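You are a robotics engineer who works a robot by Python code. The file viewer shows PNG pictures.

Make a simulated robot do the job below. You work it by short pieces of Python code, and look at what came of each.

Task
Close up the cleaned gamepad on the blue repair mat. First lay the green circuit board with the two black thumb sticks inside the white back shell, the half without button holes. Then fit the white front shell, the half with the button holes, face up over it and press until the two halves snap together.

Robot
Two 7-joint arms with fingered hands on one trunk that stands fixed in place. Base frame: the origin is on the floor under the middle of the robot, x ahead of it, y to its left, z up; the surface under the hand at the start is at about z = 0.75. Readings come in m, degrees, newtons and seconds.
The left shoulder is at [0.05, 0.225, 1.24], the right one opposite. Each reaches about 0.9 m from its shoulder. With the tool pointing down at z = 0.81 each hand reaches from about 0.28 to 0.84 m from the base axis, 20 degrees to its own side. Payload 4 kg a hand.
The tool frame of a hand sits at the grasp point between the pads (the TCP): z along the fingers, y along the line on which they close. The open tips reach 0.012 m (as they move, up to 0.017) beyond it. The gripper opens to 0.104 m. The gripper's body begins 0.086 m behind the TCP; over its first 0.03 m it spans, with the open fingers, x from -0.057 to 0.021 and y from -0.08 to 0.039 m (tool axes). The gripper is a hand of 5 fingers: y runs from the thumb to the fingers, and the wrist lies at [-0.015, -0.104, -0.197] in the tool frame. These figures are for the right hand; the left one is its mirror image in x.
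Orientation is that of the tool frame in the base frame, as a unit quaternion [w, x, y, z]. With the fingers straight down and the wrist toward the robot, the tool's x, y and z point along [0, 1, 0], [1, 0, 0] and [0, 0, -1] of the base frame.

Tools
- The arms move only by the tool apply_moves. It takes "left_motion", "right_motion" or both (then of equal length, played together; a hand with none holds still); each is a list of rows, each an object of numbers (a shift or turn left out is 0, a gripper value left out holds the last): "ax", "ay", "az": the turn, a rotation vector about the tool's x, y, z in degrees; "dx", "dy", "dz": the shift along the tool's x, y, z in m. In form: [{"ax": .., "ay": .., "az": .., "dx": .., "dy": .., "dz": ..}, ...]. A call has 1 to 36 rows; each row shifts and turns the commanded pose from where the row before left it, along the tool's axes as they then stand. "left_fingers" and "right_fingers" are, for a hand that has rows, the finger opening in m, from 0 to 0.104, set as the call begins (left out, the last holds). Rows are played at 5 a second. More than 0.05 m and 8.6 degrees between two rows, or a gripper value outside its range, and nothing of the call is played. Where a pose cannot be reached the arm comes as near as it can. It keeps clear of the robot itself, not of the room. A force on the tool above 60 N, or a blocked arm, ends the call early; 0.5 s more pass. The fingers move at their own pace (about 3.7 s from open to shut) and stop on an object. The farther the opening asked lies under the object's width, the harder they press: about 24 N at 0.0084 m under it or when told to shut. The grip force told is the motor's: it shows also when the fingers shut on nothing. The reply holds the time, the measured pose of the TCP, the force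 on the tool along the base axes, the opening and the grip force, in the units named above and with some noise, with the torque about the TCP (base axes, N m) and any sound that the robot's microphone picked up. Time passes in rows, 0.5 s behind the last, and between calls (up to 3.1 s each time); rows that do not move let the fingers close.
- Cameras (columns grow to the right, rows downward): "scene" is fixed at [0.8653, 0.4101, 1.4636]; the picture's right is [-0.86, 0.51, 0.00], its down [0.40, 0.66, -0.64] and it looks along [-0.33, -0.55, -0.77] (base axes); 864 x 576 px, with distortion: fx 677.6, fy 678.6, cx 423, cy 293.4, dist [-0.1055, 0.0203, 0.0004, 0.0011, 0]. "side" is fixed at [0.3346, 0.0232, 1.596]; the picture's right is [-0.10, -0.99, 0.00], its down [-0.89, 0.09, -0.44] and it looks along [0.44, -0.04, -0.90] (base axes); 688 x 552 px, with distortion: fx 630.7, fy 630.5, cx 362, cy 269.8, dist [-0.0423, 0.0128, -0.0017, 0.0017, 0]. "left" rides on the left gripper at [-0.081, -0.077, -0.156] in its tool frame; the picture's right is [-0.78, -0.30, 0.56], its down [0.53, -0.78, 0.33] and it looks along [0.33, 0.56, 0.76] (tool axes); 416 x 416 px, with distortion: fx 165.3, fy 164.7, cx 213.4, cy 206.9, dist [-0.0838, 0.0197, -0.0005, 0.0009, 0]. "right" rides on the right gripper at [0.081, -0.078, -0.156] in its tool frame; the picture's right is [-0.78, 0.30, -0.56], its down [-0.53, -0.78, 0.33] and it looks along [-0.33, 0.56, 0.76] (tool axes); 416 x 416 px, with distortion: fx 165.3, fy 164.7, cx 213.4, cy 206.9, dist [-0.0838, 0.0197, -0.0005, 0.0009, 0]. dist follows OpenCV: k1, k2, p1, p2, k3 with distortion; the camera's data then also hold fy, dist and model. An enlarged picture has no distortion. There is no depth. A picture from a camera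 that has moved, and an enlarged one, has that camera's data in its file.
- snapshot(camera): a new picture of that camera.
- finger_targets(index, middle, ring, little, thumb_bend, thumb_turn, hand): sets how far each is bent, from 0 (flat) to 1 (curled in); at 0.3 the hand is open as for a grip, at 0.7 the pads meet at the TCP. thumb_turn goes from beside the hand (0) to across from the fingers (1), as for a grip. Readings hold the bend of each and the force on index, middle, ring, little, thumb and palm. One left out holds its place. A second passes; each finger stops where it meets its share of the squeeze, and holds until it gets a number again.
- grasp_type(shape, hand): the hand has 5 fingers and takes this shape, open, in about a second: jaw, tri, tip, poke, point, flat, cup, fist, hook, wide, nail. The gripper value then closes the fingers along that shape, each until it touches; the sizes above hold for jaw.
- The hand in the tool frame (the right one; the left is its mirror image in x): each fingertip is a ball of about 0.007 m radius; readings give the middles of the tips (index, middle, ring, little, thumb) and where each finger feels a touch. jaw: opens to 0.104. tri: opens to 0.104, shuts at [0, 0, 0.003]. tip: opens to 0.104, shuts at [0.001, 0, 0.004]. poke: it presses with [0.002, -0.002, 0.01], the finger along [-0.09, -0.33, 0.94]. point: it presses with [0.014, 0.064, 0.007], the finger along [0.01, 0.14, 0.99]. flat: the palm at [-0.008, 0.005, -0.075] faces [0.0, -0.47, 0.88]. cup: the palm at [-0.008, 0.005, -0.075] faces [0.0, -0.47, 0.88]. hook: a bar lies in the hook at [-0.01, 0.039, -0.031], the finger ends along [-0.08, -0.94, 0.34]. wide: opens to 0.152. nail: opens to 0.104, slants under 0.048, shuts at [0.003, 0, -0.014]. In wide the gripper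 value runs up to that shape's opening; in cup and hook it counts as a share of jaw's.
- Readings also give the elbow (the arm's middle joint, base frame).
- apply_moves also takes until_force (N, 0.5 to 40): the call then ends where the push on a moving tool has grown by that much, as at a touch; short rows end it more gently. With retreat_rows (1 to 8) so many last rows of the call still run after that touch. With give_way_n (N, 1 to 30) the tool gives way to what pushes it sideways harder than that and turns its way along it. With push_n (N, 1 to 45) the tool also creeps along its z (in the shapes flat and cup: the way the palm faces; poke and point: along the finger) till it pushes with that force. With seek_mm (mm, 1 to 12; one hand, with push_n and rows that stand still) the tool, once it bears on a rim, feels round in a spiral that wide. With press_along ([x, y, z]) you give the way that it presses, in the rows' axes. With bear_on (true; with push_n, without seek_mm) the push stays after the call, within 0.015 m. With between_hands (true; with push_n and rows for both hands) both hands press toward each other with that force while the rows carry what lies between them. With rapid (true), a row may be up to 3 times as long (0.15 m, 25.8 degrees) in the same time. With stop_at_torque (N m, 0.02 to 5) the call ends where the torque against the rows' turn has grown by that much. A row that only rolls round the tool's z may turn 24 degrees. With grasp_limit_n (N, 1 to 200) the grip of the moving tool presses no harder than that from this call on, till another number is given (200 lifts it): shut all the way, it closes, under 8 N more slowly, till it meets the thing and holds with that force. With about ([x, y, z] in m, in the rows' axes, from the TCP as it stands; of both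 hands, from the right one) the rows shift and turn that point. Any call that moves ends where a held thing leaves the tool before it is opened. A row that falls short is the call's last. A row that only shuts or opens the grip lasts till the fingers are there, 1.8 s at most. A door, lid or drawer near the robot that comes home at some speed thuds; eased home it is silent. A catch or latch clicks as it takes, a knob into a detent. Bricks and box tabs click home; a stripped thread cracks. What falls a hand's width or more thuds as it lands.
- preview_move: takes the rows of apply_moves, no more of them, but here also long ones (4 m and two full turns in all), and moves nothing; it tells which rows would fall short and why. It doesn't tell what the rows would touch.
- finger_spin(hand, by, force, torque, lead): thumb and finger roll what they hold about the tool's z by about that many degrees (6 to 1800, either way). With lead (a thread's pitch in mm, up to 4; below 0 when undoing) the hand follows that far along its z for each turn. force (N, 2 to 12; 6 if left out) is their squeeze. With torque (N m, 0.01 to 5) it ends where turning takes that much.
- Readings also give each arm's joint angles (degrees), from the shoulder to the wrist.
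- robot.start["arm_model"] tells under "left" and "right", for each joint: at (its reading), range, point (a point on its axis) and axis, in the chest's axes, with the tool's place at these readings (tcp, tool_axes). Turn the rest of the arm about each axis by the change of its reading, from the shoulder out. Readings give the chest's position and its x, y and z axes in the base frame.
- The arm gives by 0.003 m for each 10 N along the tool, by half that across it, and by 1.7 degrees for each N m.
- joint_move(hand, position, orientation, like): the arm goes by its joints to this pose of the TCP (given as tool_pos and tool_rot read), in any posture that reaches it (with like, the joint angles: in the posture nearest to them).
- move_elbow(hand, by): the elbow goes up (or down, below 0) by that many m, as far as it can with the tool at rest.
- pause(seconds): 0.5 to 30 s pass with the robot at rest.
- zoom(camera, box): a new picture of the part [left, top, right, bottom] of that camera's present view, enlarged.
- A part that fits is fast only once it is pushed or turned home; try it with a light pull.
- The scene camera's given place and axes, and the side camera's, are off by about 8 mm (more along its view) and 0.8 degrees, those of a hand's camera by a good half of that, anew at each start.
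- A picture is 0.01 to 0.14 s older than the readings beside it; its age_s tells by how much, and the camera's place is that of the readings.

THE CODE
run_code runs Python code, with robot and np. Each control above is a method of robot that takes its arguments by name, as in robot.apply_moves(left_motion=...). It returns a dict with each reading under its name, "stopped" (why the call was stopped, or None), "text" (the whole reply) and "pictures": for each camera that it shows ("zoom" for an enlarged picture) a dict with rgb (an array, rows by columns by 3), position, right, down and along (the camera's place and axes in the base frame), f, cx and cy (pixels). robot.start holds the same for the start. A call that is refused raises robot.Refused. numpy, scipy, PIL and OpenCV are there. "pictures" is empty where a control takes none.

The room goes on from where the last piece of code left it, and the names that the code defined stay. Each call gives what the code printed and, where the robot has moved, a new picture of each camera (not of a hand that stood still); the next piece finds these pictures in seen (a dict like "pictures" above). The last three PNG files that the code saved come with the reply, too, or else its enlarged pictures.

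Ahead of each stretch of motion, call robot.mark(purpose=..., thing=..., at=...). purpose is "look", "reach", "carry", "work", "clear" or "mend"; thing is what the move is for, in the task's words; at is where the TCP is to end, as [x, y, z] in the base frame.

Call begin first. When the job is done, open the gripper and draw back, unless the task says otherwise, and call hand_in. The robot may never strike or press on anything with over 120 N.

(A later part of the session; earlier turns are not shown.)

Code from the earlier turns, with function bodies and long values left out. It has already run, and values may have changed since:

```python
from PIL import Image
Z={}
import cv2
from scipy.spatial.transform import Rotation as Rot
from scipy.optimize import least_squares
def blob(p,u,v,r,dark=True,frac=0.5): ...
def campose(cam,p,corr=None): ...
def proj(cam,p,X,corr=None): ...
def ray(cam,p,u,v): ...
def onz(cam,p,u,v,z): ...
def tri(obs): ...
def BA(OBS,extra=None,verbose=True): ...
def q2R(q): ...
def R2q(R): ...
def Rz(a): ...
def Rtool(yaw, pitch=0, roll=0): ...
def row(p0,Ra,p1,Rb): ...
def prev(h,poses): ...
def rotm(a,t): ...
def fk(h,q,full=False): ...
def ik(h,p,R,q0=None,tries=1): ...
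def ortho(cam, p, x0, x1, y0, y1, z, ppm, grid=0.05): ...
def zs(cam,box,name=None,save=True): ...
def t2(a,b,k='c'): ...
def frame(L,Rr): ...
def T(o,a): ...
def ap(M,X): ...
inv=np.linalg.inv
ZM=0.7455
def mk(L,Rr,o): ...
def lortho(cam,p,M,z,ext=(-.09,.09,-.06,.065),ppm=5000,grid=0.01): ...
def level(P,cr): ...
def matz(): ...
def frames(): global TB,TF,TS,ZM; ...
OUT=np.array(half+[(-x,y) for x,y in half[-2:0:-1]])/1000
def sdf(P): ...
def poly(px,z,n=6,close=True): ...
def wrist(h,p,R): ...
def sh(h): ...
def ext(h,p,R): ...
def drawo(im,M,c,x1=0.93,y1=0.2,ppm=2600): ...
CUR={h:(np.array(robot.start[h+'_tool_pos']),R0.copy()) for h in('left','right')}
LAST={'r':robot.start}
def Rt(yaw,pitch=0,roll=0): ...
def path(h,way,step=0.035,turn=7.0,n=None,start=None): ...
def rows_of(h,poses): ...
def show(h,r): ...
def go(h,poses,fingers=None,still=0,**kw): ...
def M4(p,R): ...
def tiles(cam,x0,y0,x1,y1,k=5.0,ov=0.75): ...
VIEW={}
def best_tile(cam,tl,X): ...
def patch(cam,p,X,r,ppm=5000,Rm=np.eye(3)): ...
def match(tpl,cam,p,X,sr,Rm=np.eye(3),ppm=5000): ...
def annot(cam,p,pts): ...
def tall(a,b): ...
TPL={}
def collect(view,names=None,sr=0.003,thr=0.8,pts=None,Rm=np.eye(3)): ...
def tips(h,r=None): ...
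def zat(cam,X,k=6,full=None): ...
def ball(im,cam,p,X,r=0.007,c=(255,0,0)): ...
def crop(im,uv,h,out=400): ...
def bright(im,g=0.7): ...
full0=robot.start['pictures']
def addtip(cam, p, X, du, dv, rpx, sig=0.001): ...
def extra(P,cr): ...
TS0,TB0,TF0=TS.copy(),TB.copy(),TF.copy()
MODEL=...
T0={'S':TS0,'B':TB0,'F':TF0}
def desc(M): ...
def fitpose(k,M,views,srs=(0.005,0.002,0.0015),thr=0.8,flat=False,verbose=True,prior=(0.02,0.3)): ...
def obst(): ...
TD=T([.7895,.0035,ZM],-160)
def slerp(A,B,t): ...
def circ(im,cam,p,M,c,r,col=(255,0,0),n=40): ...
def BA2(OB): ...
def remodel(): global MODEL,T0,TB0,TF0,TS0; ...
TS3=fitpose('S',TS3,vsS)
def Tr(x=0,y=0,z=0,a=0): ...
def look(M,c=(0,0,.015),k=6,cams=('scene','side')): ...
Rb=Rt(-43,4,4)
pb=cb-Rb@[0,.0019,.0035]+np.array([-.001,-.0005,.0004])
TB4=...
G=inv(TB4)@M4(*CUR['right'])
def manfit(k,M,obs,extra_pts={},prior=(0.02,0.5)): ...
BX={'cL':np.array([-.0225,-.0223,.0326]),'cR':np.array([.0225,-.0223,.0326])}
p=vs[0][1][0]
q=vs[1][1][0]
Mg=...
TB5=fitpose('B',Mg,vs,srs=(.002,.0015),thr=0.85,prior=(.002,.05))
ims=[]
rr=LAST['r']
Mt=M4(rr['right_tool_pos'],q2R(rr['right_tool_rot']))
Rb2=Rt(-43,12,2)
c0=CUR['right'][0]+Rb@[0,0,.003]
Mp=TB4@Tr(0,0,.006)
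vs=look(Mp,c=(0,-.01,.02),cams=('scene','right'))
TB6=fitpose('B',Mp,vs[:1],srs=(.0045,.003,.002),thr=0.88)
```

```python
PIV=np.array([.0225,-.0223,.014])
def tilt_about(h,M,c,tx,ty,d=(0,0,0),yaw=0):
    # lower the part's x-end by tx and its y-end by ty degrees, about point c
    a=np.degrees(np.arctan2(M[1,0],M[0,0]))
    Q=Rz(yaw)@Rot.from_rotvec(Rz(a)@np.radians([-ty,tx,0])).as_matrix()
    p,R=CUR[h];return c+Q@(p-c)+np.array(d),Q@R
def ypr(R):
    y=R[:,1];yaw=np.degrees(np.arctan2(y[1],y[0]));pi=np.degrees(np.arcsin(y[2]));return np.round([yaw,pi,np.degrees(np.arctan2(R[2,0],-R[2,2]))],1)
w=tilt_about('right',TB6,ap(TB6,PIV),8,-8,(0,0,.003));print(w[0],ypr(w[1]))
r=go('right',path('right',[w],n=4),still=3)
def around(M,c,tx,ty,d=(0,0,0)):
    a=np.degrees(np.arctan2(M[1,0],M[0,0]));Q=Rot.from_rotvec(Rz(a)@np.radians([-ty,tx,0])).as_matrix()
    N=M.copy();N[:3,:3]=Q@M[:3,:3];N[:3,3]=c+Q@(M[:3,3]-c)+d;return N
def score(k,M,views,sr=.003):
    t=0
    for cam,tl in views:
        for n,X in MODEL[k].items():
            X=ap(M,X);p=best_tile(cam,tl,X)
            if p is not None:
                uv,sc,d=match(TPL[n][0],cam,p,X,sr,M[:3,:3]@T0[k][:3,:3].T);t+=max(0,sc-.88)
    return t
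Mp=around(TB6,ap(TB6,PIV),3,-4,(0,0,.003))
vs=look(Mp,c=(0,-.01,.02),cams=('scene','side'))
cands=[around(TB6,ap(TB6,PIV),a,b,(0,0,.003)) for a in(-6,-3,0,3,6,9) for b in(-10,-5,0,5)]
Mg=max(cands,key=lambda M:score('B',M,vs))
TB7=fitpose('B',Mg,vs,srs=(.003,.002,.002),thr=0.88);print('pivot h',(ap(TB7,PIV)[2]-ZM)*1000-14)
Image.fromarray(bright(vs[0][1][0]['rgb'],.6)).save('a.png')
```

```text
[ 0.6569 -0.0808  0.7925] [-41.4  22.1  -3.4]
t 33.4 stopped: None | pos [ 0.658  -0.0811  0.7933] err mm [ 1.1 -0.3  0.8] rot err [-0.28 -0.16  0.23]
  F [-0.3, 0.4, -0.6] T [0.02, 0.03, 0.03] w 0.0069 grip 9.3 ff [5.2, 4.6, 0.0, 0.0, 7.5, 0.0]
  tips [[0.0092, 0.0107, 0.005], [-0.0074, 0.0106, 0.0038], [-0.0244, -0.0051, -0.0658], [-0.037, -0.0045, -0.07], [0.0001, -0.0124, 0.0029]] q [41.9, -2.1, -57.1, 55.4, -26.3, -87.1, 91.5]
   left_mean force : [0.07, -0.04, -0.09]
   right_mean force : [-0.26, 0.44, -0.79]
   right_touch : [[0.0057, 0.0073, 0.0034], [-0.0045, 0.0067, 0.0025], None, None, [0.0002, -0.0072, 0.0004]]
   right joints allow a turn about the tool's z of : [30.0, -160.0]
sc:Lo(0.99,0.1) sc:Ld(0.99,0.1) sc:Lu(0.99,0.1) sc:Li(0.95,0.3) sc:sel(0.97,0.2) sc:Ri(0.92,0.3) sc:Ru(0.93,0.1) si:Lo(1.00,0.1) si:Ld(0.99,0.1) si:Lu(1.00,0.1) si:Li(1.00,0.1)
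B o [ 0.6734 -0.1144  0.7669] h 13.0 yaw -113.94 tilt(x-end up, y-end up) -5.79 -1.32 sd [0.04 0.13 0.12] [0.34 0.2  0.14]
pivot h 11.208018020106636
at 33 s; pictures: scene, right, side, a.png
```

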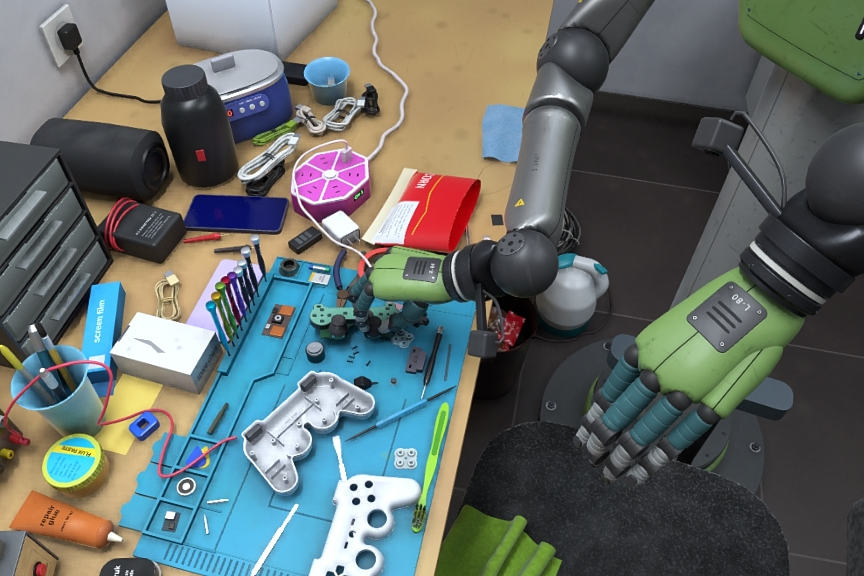

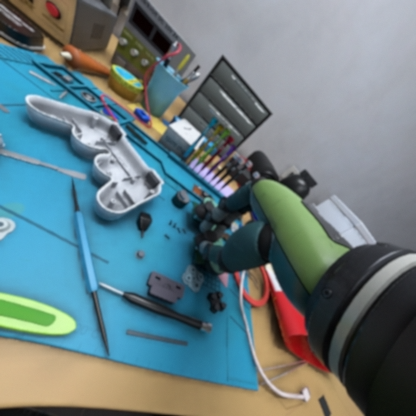

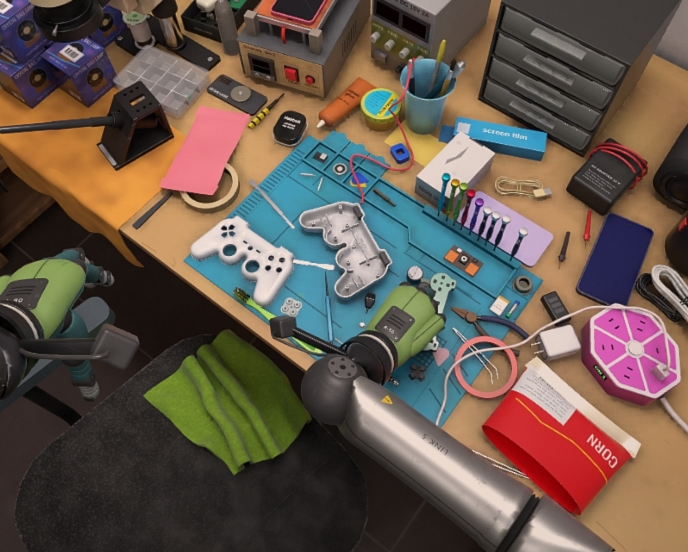

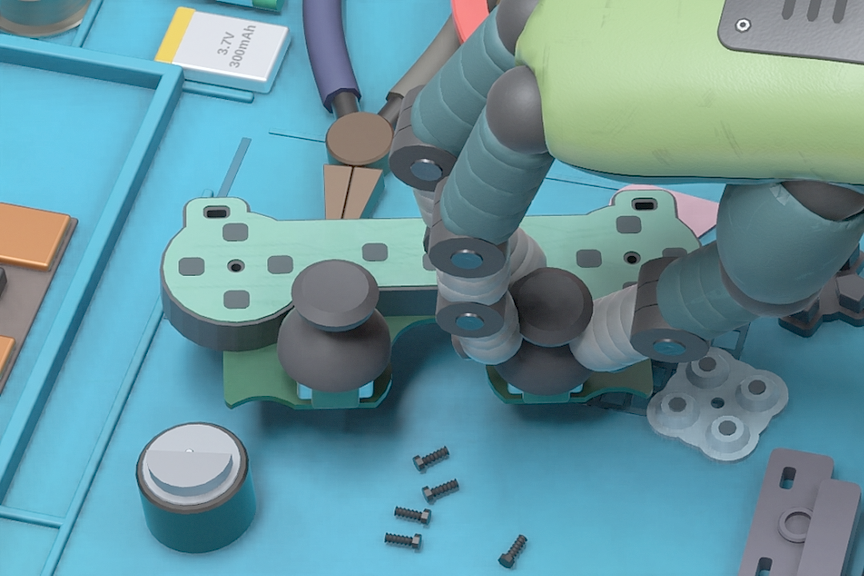

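```python
def meas(h,r=None):
    r=r or LAST['r'];return M4(r[h+'_tool_pos'],q2R(r[h+'_tool_rot']))
G=inv(TB7)@meas('right')
TBgoal=TS3@Tr(0,.0223,.008)
E=TBgoal@G;pe,Re=E[:3,3],E[:3,:3];print(pe,ypr(Re),ext('right',pe,Re))
p0,Ra=CUR['right']
robot.mark(purpose='carry',thing='green circuit board',at=[float(x) for x in pe])
ps=path('right',[(p0+[.002,.002,.026],slerp(Ra,Re,.03)),((p0+pe)/2+[0,0,.034],slerp(Ra,Re,.55)),(pe+[0,0,.019],Re)],step=0.011,turn=5)
print(len(ps),prev('right',ps+[(pe,Re)])['text'].split('\n')[0])
r=go('right',ps)
Mp=meas('right')@inv(G)
vs=look(Mp,c=(0,-.01,.005),k=5)
TB8=fitpose('B',Mp,vs,srs=(.004,.003,.002),thr=0.88);print('expected',desc(Mp));print('goal',desc(TBgoal))
```

```text
[ 0.767  -0.0025  0.7903] [ 4.1 17.2 -6.6] 0.6670641128301292
19 every row is in reach
t 37.6 stopped: None | pos [ 0.7675 -0.0015  0.8103] err mm [0.5 1.  1. ] rot err [-0.08 -0.49 -0.14]
  F [1.1, 0.9, -0.6] T [0.0, 0.0, 0.0] w 0.0081 grip 12.1 ff [6.4, 4.9, 0.1, 0.1, 10.2, 0.0]
  tips [[0.0082, 0.0098, 0.0041], [-0.0094, 0.0112, 0.003], [-0.0253, -0.0045, -0.0657], [-0.037, -0.0045, -0.07], [0.0001, -0.0118, 0.0031]] q [57.5, -3.5, -68.8, 35.5, 0.7, -41.5, 62.1]
   right_touch : [[0.0068, 0.0067, 0.0028], [-0.0067, 0.0067, 0.0021], None, None, [0.0, -0.0075, 0.0013]]
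   right joints allow a turn about the tool's z of : [20.0, -30.0]
sc:Lo(1.00,0.1) sc:Ld(0.99,0.0) sc:Lu(1.00,0.0) sc:Li(0.99,0.1) sc:sel(0.99,0.2) sc:ps(0.98,0.2)
B o [ 0.8011 -0.0185  0.7827] h 28.9 yaw -69.16 tilt(x-end up, y-end up) -1.35 0.59 sd [0.26 1.14 1.73] [0.56 0.48 0.24]
expected o [ 0.7995 -0.0163  0.7821] h 28.3 yaw -69.94 tilt(x-end up, y-end up) -0.45 0.23
goal o [ 0.7988 -0.0172  0.7618] h 8.0 yaw -69.80 tilt(x-end up, y-end up) -0.02 -0.01
at 38 s; pictures: scene, right, side, 185_zoom.png, 186_zoom.png
```

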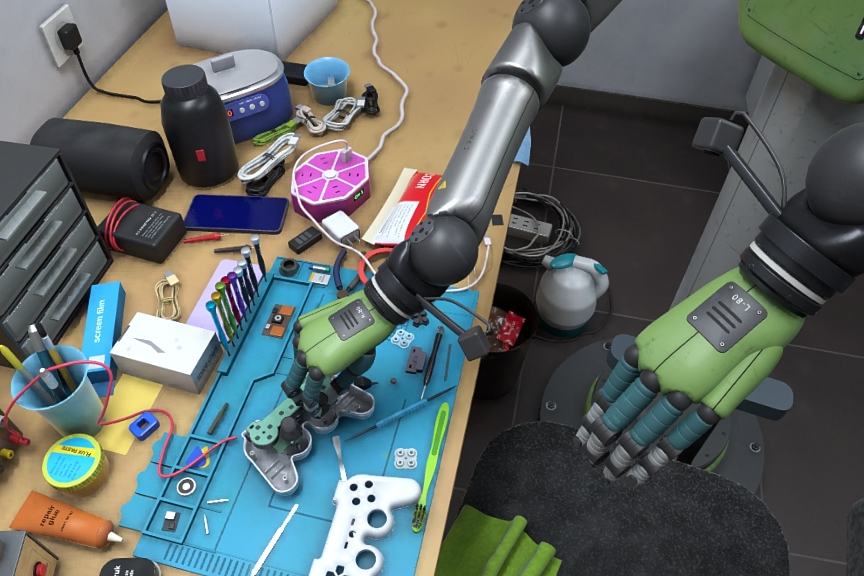

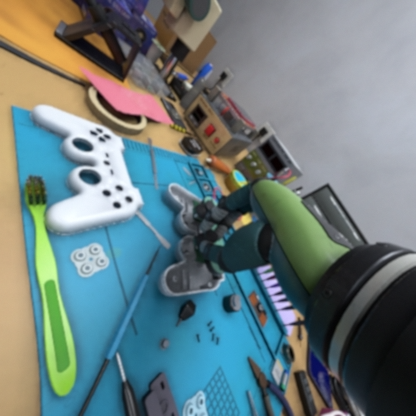

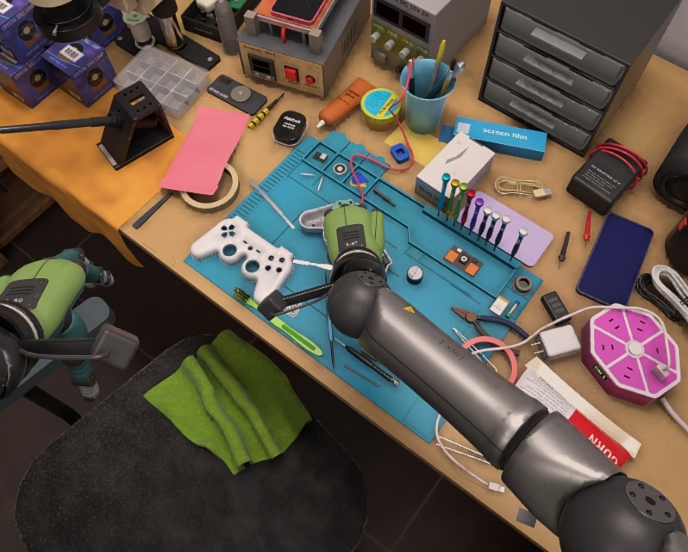

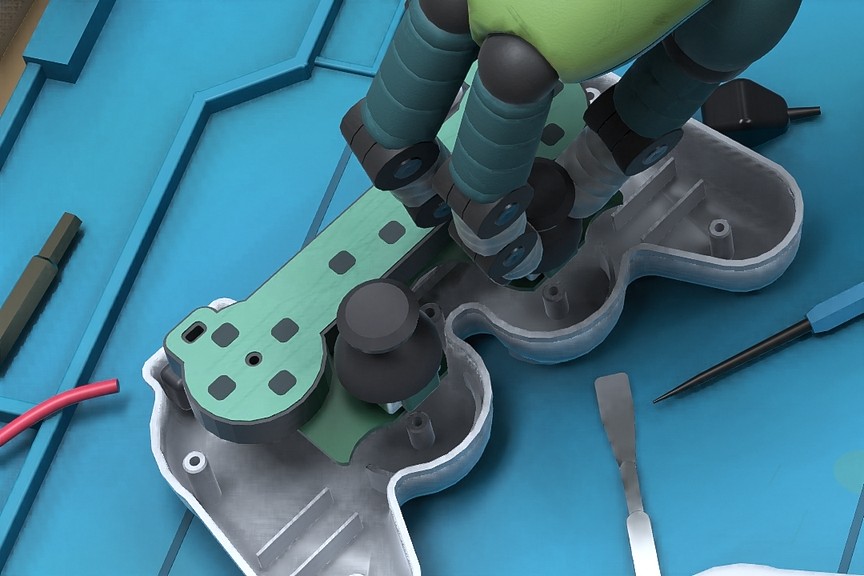

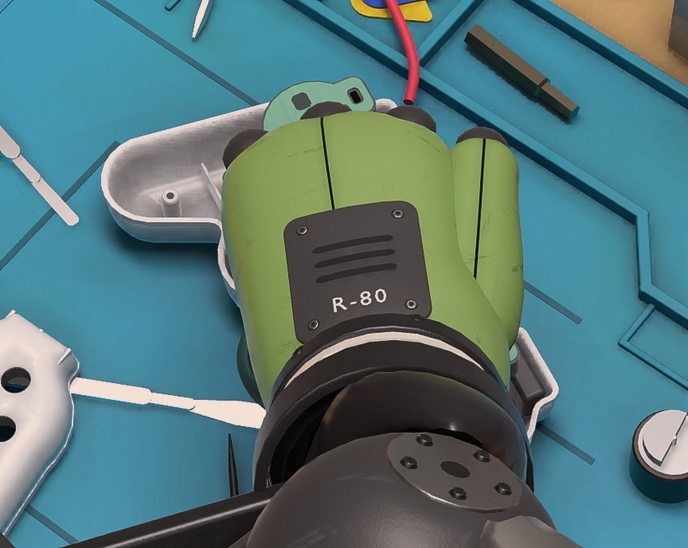

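```python
def addfeat(k,n,Xl,r_):
    X=ap(T0[k],Xl);p=best_tile('side',VIEW['side0'][1],X);TPL[n]=(patch('side',p,X,r_),p,proj('side',p,X));MODEL[k][n]=np.array(Xl,float)
zt=MODEL['B']['Lo'][2]
for n,xy in(('sL',(-.0472,.0156)),('sR',(.0472,.0156)),('hL',(-.0431,0)),('hR',(.0431,0))): addfeat('B',n,[*xy,zt],0.003)
addfeat('B','Lo2',MODEL['B']['Lo']+[-.001,0,0],0.0032);addfeat('B','Ri2',MODEL['B']['Ri']+[.001,-.001,0],0.0034)
vl=look(Mp,c=(-.02,0,.015),cams=('left',))
TB8=fitpose('B',TB8,vs+vl,srs=(.003,.002,.002),thr=0.85)
def rel(A,B,c=(0,0,0)):
    N=inv(A)@B;return 'at %s mm yaw %.2f tilt %.2f %.2f'%((ap(N,c)*1000).round(2),np.degrees(np.arctan2(N[1,0],N[0,0])),np.degrees(np.arcsin(N[2,0])),np.degrees(np.arcsin(N[2,1])))
print(rel(TS3,TB8,(0,-.0223,0)))
Image.fromarray(cv2.resize(bright(vl[0][1][0]['rgb'],.7),None,fx=1.7,fy=1.7,interpolation=cv2.INTER_CUBIC)).save('b.png')
# shoulder button corner and rib heights in shell frame
for nm,a,b in(('btn R inner-near',(563,215),(309,128)),('rib end',(545,228),(341,161)),('rib end2',(486,311),(438,172)),('hrib',(520,370),(484,133))):
    print(nm,ap(inv(TS0),t2(a,b,'s'))*1000)
```

```text
sc:Lo(1.00,0.1) sc:Ld(0.99,0.2) sc:Lu(0.99,0.3) sc:Li(0.99,0.2) sc:sel(0.99,0.3) sc:ps(0.98,0.2) sc:sL(0.94,0.7) sc:hL(0.94,0.8) sc:Lo2(0.99,0.1) si:sL(0.99,0.1) si:Lo2(0.99,0.4) le:Lo(0.98,0.6) le:hL(0.96,0.8) le:Lo2(0.98,0.6)
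B o [ 0.8012 -0.0178  0.7837] h 29.8 yaw -69.10 tilt(x-end up, y-end up) -1.45 -0.01 sd [0.09 0.17 0.21] [0.45 0.27 0.13]
at [-1.76  1.36 29.83] mm yaw 0.70 tilt -1.44 0.00
btn R inner-near [35.0262 48.7142 15.8515]
rib end [30.9825 42.5832  8.9701]
rib end2 [31.1218 13.7697  9.2013]
hrib [46.7611  4.6802  7.1766]
at 38 s; pictures: b.png
```

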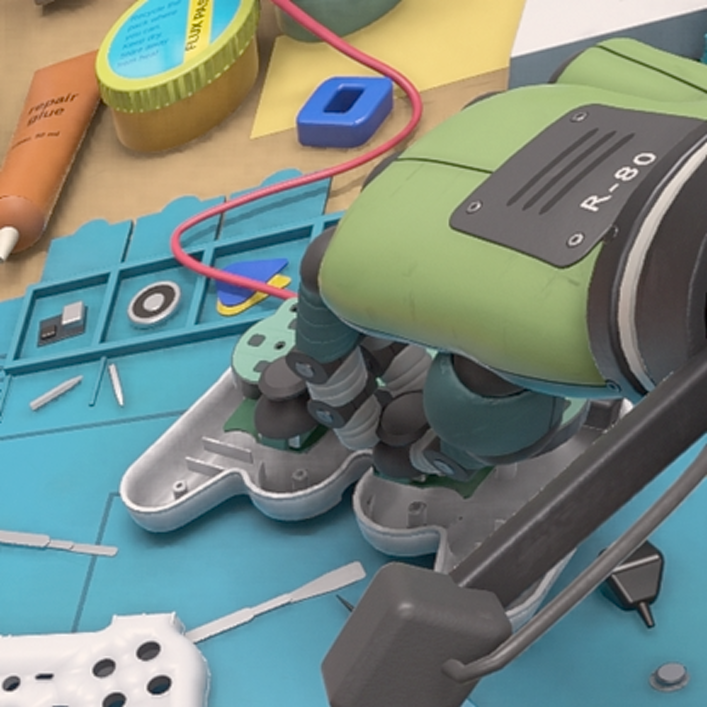

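```python
G=inv(TB8)@meas('right')
def tgt(h): 
    E=TS3@Tr(0,.0223,h)@G;return E[:3,3],E[:3,:3]
r=go('right',path('right',[tgt(.024),tgt(.0135)],n=5),until_force=2.5)
Mp=meas('right')@inv(G)
vs=look(Mp,c=(0,-.01,.005),k=5)+look(Mp,c=(-.02,0,.015),cams=('left',))
TB9=fitpose('B',Mp,vs,srs=(.003,.002,.002),thr=0.88);print(rel(TS3,TB9,(0,-.0223,0)))
TS4=fitpose('S',TS3,vs[:2],srs=(.002,.002),thr=0.88,flat=True);print(rel(TS3,TS4))
Image.fromarray(bright(vs[0][1][0]['rgb'],.7)).save('a.png')
```

```text
t 39.0 stopped: None | pos [0.7675 0.001  0.7947] err mm [1.5 1.3 0.1] rot err [ 0.13 -0.15  0.25]
  F [-0.2, 0.8, -0.7] T [0.0, 0.02, 0.02] w 0.0081 grip 12.1 ff [6.3, 4.9, 0.1, 0.0, 10.3, 0.1]
  tips [[0.0082, 0.0098, 0.0041], [-0.0094, 0.0112, 0.003], [-0.0253, -0.0045, -0.0657], [-0.037, -0.0045, -0.07], [0.0001, -0.0118, 0.0031]] q [60.3, -5.8, -79.7, 29.1, 7.6, -38.8, 67.1]
   right_touch : [[0.0066, 0.0062, 0.0029], [-0.0069, 0.0054, 0.0024], None, None, [0.0002, -0.008, 0.0016]]
   right joints allow a turn about the tool's z of : [10.0, -30.0]
sc:Lo(0.99,0.1) sc:Ld(0.99,0.2) sc:Lu(0.99,0.5) sc:Li(0.99,0.2) sc:sel(0.99,0.4) sc:ps(0.88,0.4) sc:sL(0.94,0.3) sc:hL(0.94,0.7) sc:Lo2(0.99,0.2) si:sL(0.99,0.2) si:Lo2(0.96,0.1) le:Lo(0.98,0.8) le:hL(0.92,1.4) le:Lo2(0.98,0.8)
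B o [ 0.7994 -0.0171  0.7681] h 14.3 yaw -69.75 tilt(x-end up, y-end up) -0.24 1.17 sd [0.1  0.17 0.25] [0.42 0.3  0.15]
at [-0.54  0.13 13.79] mm yaw 0.06 tilt -0.22 1.18
sc:P1(0.93,0.2) sc:P3(0.97,0.0) sc:P9(0.93,0.3) si:P3(0.97,0.2)
S o [0.7912 0.0038 0.7538] h 0.0 yaw -69.84 tilt(x-end up, y-end up) -0.00 -0.00 sd [0.04 0.05 0.01] [0.01 0.01 0.05]
at [-0.12 -0.02  0.  ] mm yaw -0.04 tilt 0.02 0.01
at 39 s; pictures: scene, right, side, a.png
```

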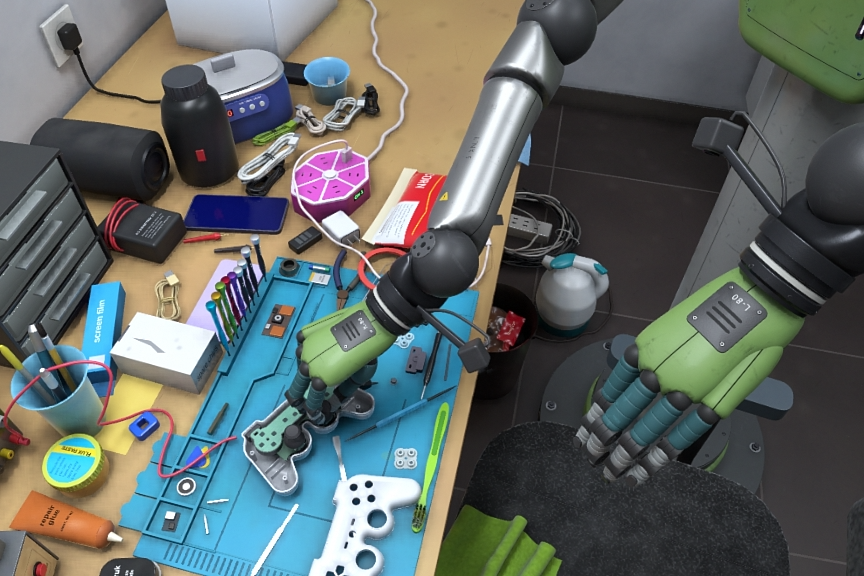

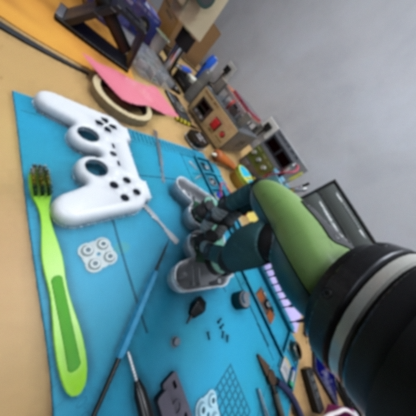

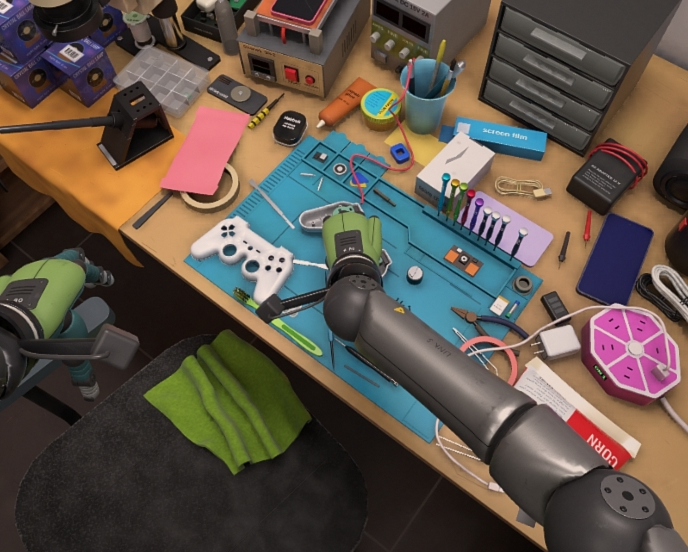

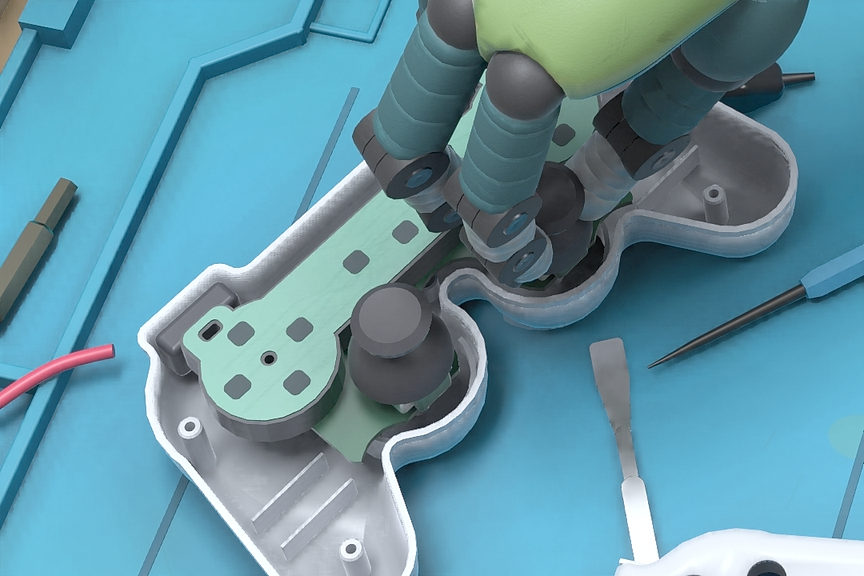

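```python
p0,Ra=CUR['right']
r=go('right',[(p0+np.array([-.0005,0,-.008])*t,Ra) for t in np.linspace(0,1,7)[1:]],until_force=2.0)
G=inv(TB9)@(Mp@G)
Mp=meas('right')@inv(G)
vs=look(Mp,c=(0,-.01,.005),k=5)+look(Mp,c=(-.02,0,.015),cams=('left',))
TB10=fitpose('B',Mp,vs,srs=(.003,.002,.002),thr=0.88);print(rel(TS3,TB10,(0,-.0223,0)))
TS4=fitpose('S',TS3,vs[:2],srs=(.002,.002),thr=0.88,flat=True);print(rel(TS3,TS4))
Image.fromarray(bright(vs[0][1][0]['rgb'],.7)).save('a.png')
```

```text
t 40.6 stopped: stopped in row 6 (right hand): the force on the tool changed by as much as was asked; the commanded pose now lies on the row's line, as far along as the tool got | pos [ 0.7667 -0.0002  0.7912] err mm [1.2 0.1 4.6] rot err [ 0.05 -0.23  0.24]
  F [-0.4, 1.0, 0.5] T [0.02, 0.0, 0.02] w 0.0081 grip 12.0 ff [6.6, 5.0, 0.0, 0.0, 10.4, 0.1]
  tips [[0.0082, 0.0098, 0.0041], [-0.0094, 0.0112, 0.003], [-0.0253, -0.0045, -0.0657], [-0.037, -0.0045, -0.07], [0.0001, -0.0118, 0.0031]] q [60.1, -6.2, -79.5, 28.1, 7.2, -38.2, 67.3]
   right_touch : [[0.0068, 0.0059, 0.0029], [-0.006, 0.0067, 0.0009], None, None, [0.0007, -0.0066, 0.0015]]
   right joints allow a turn about the tool's z of : [10.0, -30.0]
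   stopped in row 6 (right hand) : the force on the tool changed by as much as was asked; the commanded pose now lies on the row's line, as far along as the tool got
sc:Lo(0.99,0.2) sc:Ld(0.99,0.2) sc:Lu(0.99,0.5) sc:Li(0.99,0.2) sc:sel(0.99,0.3) sc:ps(0.96,0.2) sc:sL(0.94,0.3) sc:hL(0.94,0.7) sc:Lo2(0.99,0.2) si:sL(0.99,0.2) si:Lo2(0.99,0.1) le:Lo(0.98,0.9) le:hL(0.97,1.1) le:Lo2(0.97,0.8)
B o [ 0.7996 -0.0166  0.7648] h 11.0 yaw -69.02 tilt(x-end up, y-end up) -0.86 -0.15 sd [0.09 0.16 0.22] [0.42 0.28 0.13]
at [-0.63 -0.27 11.04] mm yaw 0.78 tilt -0.84 -0.14
sc:P1(0.95,0.1) sc:P3(0.96,0.1) si:P1(0.90,0.1) si:P3(0.97,0.0)
S o [0.7918 0.0043 0.7538] h 0.0 yaw -69.96 tilt(x-end up, y-end up) 0.00 0.00 sd [0.05 0.11 0.01] [0.01 0.01 0.1 ]
at [-0.86 -0.26 -0.  ] mm yaw -0.16 tilt 0.02 0.01
at 41 s; pictures: scene, right, side, a.png
```

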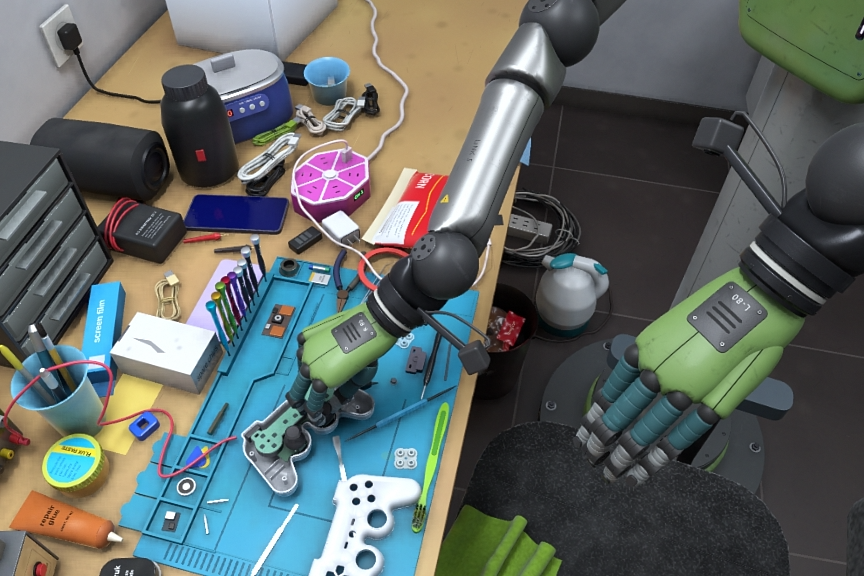

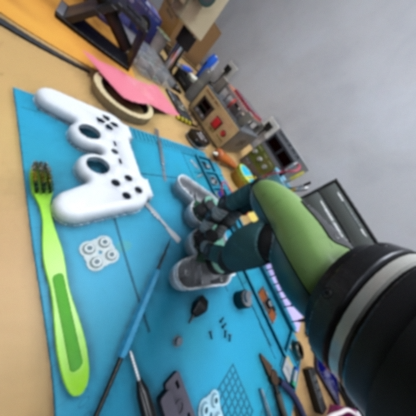

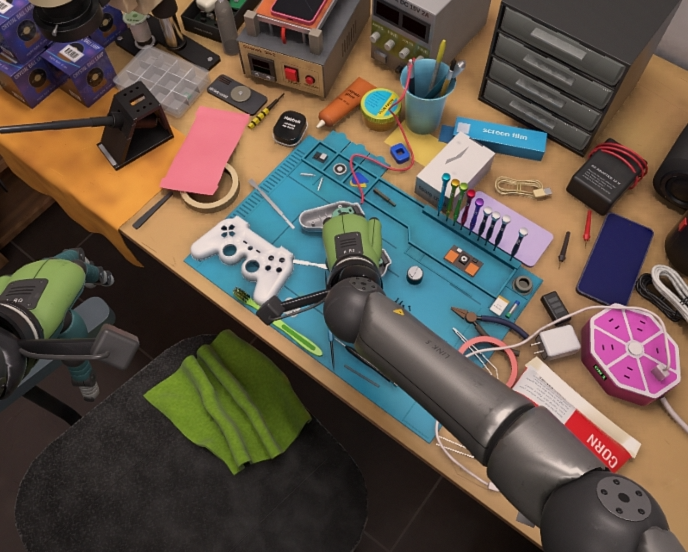

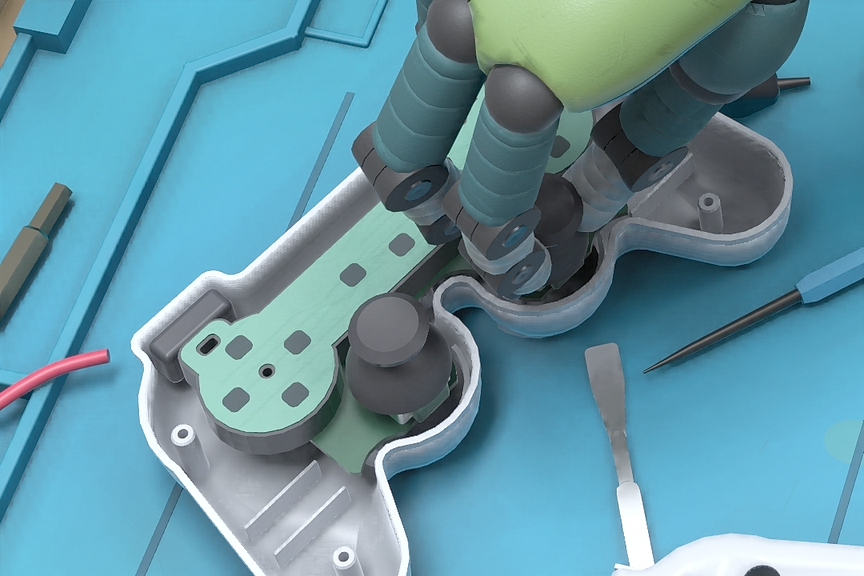

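```python
park=np.array([0.62,-0.20,0.90]);Rpark=Rt(-5,8,0)
robot.mark(purpose='clear',thing='green circuit board',at=[float(x) for x in park])
r=go('right',[],fingers=0.030,still=1)
p0,Ra=CUR['right']
ps=path('right',[(p0+[-.004,0,.024],Ra),(p0+[-.04,-.04,.06],slerp(Ra,Rpark,.3)),(park,Rpark)],step=0.026)
print([p.round(3).tolist() for p,R in ps[:4]])
r=go('right',ps)
vsS=[('scene',[zat('scene',ap(TD,[0,.005,.01]),4.3,full0['scene'])]),('side',[zat('side',ap(TD,[0,.01,.015]),4.8,full0['side'])])]
TS5=fitpose('S',TS4,vsS,srs=(.002,.002),thr=0.9)
TB11=fitpose('B',TB10,vsS,srs=(.003,.002,.002),thr=0.95);print(rel(TS5,TB11,(0,-.0223,0)))
```

```text
t 42.3 stopped: None | pos [ 0.7666 -0.0001  0.7911] err mm [-0.1  0.1 -0.1] rot err [0. 0. 0.]
  F [-1.4, 0.0, -0.9] T [0.02, 0.01, 0.02] w 0.0297 grip 0.0 ff [0.0, 0.1, 0.0, 0.1, 0.0, 0.0]
  tips [[0.0088, 0.0218, 0.0039], [-0.0094, 0.0221, 0.0033], [-0.0245, -0.0076, -0.056], [-0.0367, -0.0085, -0.0631], [-0.0001, -0.0229, 0.0026]] q [60.1, -6.2, -79.6, 28.1, 7.2, -38.2, 67.3]
   left_mean force : [0.08, 0.01, -0.03]
   right_mean force : [0.0, -0.01, 0.26]
   right joints allow a turn about the tool's z of : [10.0, -30.0]
[[0.765, -0.0, 0.804], [0.762, -0.0, 0.817], [0.755, -0.006, 0.829], [0.743, -0.02, 0.84]]
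t 45.8 stopped: None | pos [ 0.619  -0.1979  0.9007] err mm [-1.   2.1  0.7] rot err [-0.28  0.05 -0.3 ]
  F [0.0, 0.3, 0.3] T [0.0, -0.05, 0.0] w 0.0297 grip 0.0 ff [0.0, 0.1, 0.0, 0.0, 0.0, 0.0]
  tips [[0.0088, 0.0218, 0.0039], [-0.0094, 0.0221, 0.0033], [-0.0252, -0.007, -0.0547], [-0.0373, -0.0081, -0.0616], [-0.0001, -0.0229, 0.0026]] q [57.1, 43.8, -72.6, 100.4, 25.0, -67.1, 68.0]
   right joints allow a turn about the tool's z of : [130.0, -200.0]
sc:P1(0.94,0.2) sc:P3(0.96,0.1) sc:P8(0.92,0.2) sc:P9(0.94,0.1) si:P1(0.93,0.1) si:P3(0.98,0.0) si:P9(0.97,0.2)
S o [0.7918 0.0044 0.7538] h 0.0 yaw -70.03 tilt(x-end up, y-end up) -0.01 0.09 sd [0.04 0.06 0.09] [0.18 0.09 0.04]
sc:Lo(1.00,0.0) sc:Ld(0.99,0.0) sc:Lu(0.99,0.2) sc:Li(0.99,0.0) sc:sel(1.00,0.1) sc:ps(1.00,0.1) sc:sta(1.00,0.1) sc:Ri(0.96,0.3) sc:Rd(1.00,0.1) sc:Ru(0.97,0.1) sc:Ro(0.99,0.2) sc:Lo2(0.99,0.2) sc:Ri2(0.99,0.1) si:Lo(1.00,0.1) si:Ld(0.99,0.0) si:Lu(1.00,0.0) si:Li(0.99,0.1) si:sel(1.00,0.1) si:ps(1.00,0.1) si:sta(1.00,0.0) si:Ri(1.00,0.0) si:Rd(1.00,0.1) si:Ru(1.00,0.0) si:Ro(1.00,0.0) si:sL(0.98,0.3) si:sR(0.99,0.3) si:hL(0.99,0.2) si:hR(0.99,0.3) si:Lo2(1.00,0.1) si:Ri2(1.00,0.1)
B o [ 0.7989 -0.0172  0.7644] h 10.6 yaw -71.52 tilt(x-end up, y-end up) -0.01 -0.13 sd [0.03 0.08 0.04] [0.29 0.12 0.03]
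at [ 0.08  0.39 10.58] mm yaw -1.49 tilt 0.00 -0.22
at 46 s; pictures: scene, right, side, 204_zoom.png, 205_zoom.png
```

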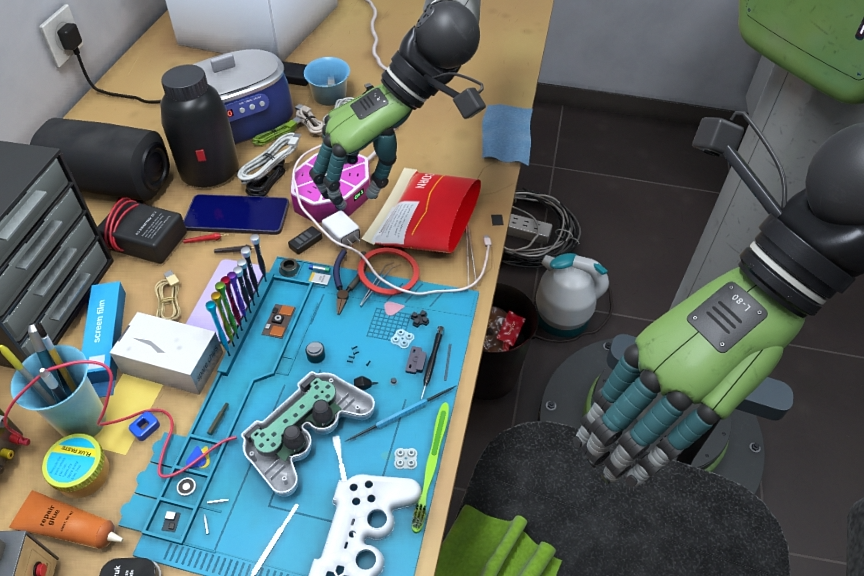

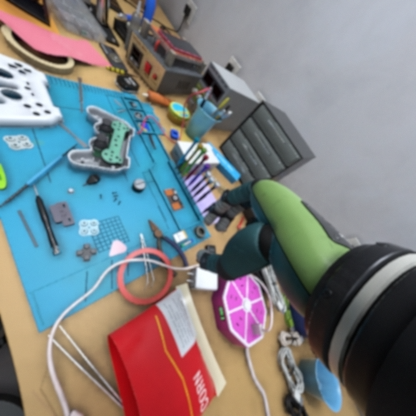

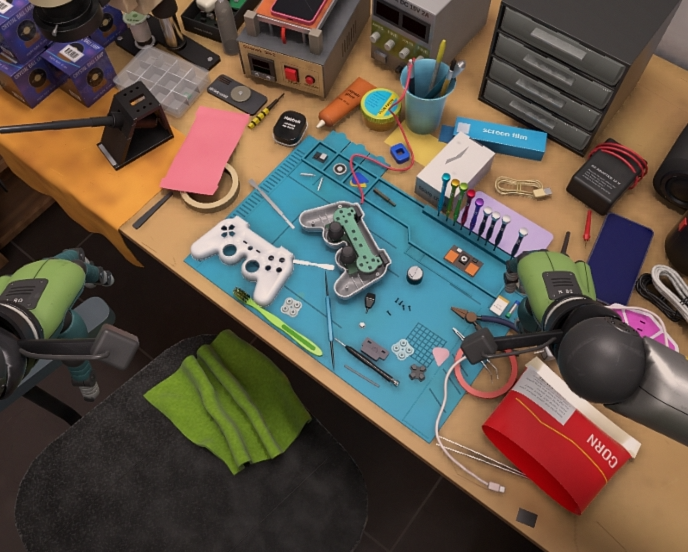

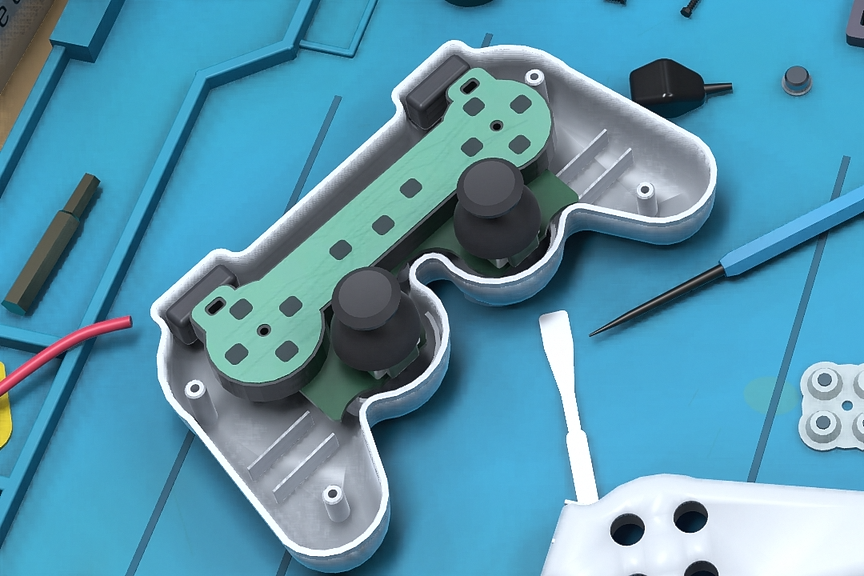

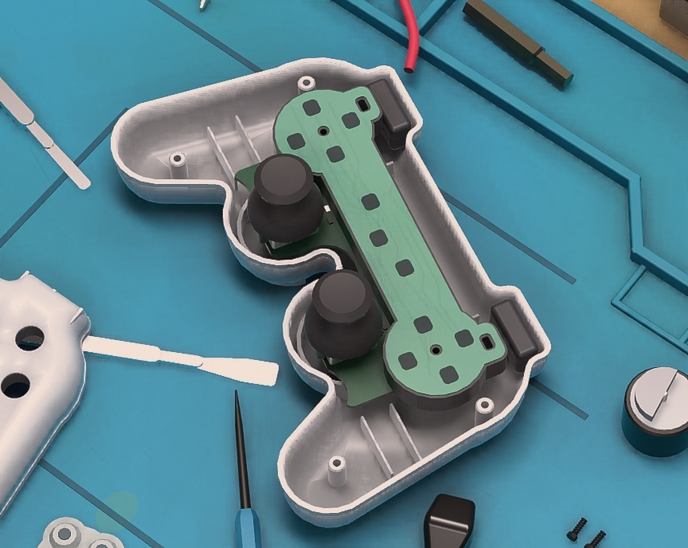

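```python
P=np.array([MODEL['F'][n] for n in MODEL['F']]);co=np.linalg.lstsq(np.c_[P[:,:2],np.ones(len(P))],P[:,2],rcond=None)[0];print('top plane',co,(np.c_[P[:,:2],np.ones(len(P))]@co-P[:,2])*1000)
print({n:(v*1000).round(2) for n,v in MODEL['F'].items()})
HF=0.014
Mt=np.eye(4);Mt[:3,:3]=Rot.from_rotvec([co[1],-co[0],0]).as_matrix();Mt[2,3]=co[2]
TFG=TF0@Mt@Tr(0,-.0253,-HF)
print(desc(TFG))
def dense(P,step=0.002):
    Q=np.roll(P,-1,0);return np.concatenate([np.linspace(a,b,max(1,int(np.linalg.norm(b-a)/step)),endpoint=False) for a,b in zip(P,Q)])
OD=dense(OUT)
def outl(im,cam,p,M,z,col=(255,0,0),sc=1):
    for u,v in proj(cam,p,ap(M,np.c_[OD,np.full(len(OD),z)])):
        u=(u+.5)*sc-.5;v=(v+.5)*sc-.5
        if 0<=u<im.shape[1]-1 and 0<=v<im.shape[0]-1: im[int(round(v)),int(round(u))]=col
def up(im,s): return cv2.resize(im,None,fx=s,fy=s,interpolation=cv2.INTER_CUBIC)
for nm,cam,p in(('a','side',Z['side_f']),('b','scene',Z['scene_f'])):
    im=bright(p['rgb'],.8);outl(im,cam,p,TFG,0)
    for sx in(-.0226,.0226): circ(im,cam,p,TFG,(sx,0,HF),.0107,(255,255,0))
    Image.fromarray(up(im,1.6)).save(nm+'.png')
p=vsS[0][1][0];im=bright(p['rgb'],1.3);outl(im,'scene',p,TS5,.021);Image.fromarray(up(im,1.6)).save('c.png')
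```

```text
top plane [0.0119 0.0099 0.0165] [-0.0108  0.0085 -0.0025 -0.0083 -0.008   0.0211]
{'fRi': array([35.84,  3.01, 16.95]), 'fRo': array([57.97, -5.09, 17.11]), 'fRu': array([50.93, 10.04, 17.19]), 'fRd': array([ 42.86, -12.12,  16.88]), 'fsel': array([-12.99,   0.  ,  16.33]), 'fsta': array([12.99,  0.  , 16.61])}
o [0.7876 0.1544 0.7561] h 2.2 yaw -42.87 tilt(x-end up, y-end up) 0.68 0.56
at 46 s; pictures: a.png, b.png, c.png
```

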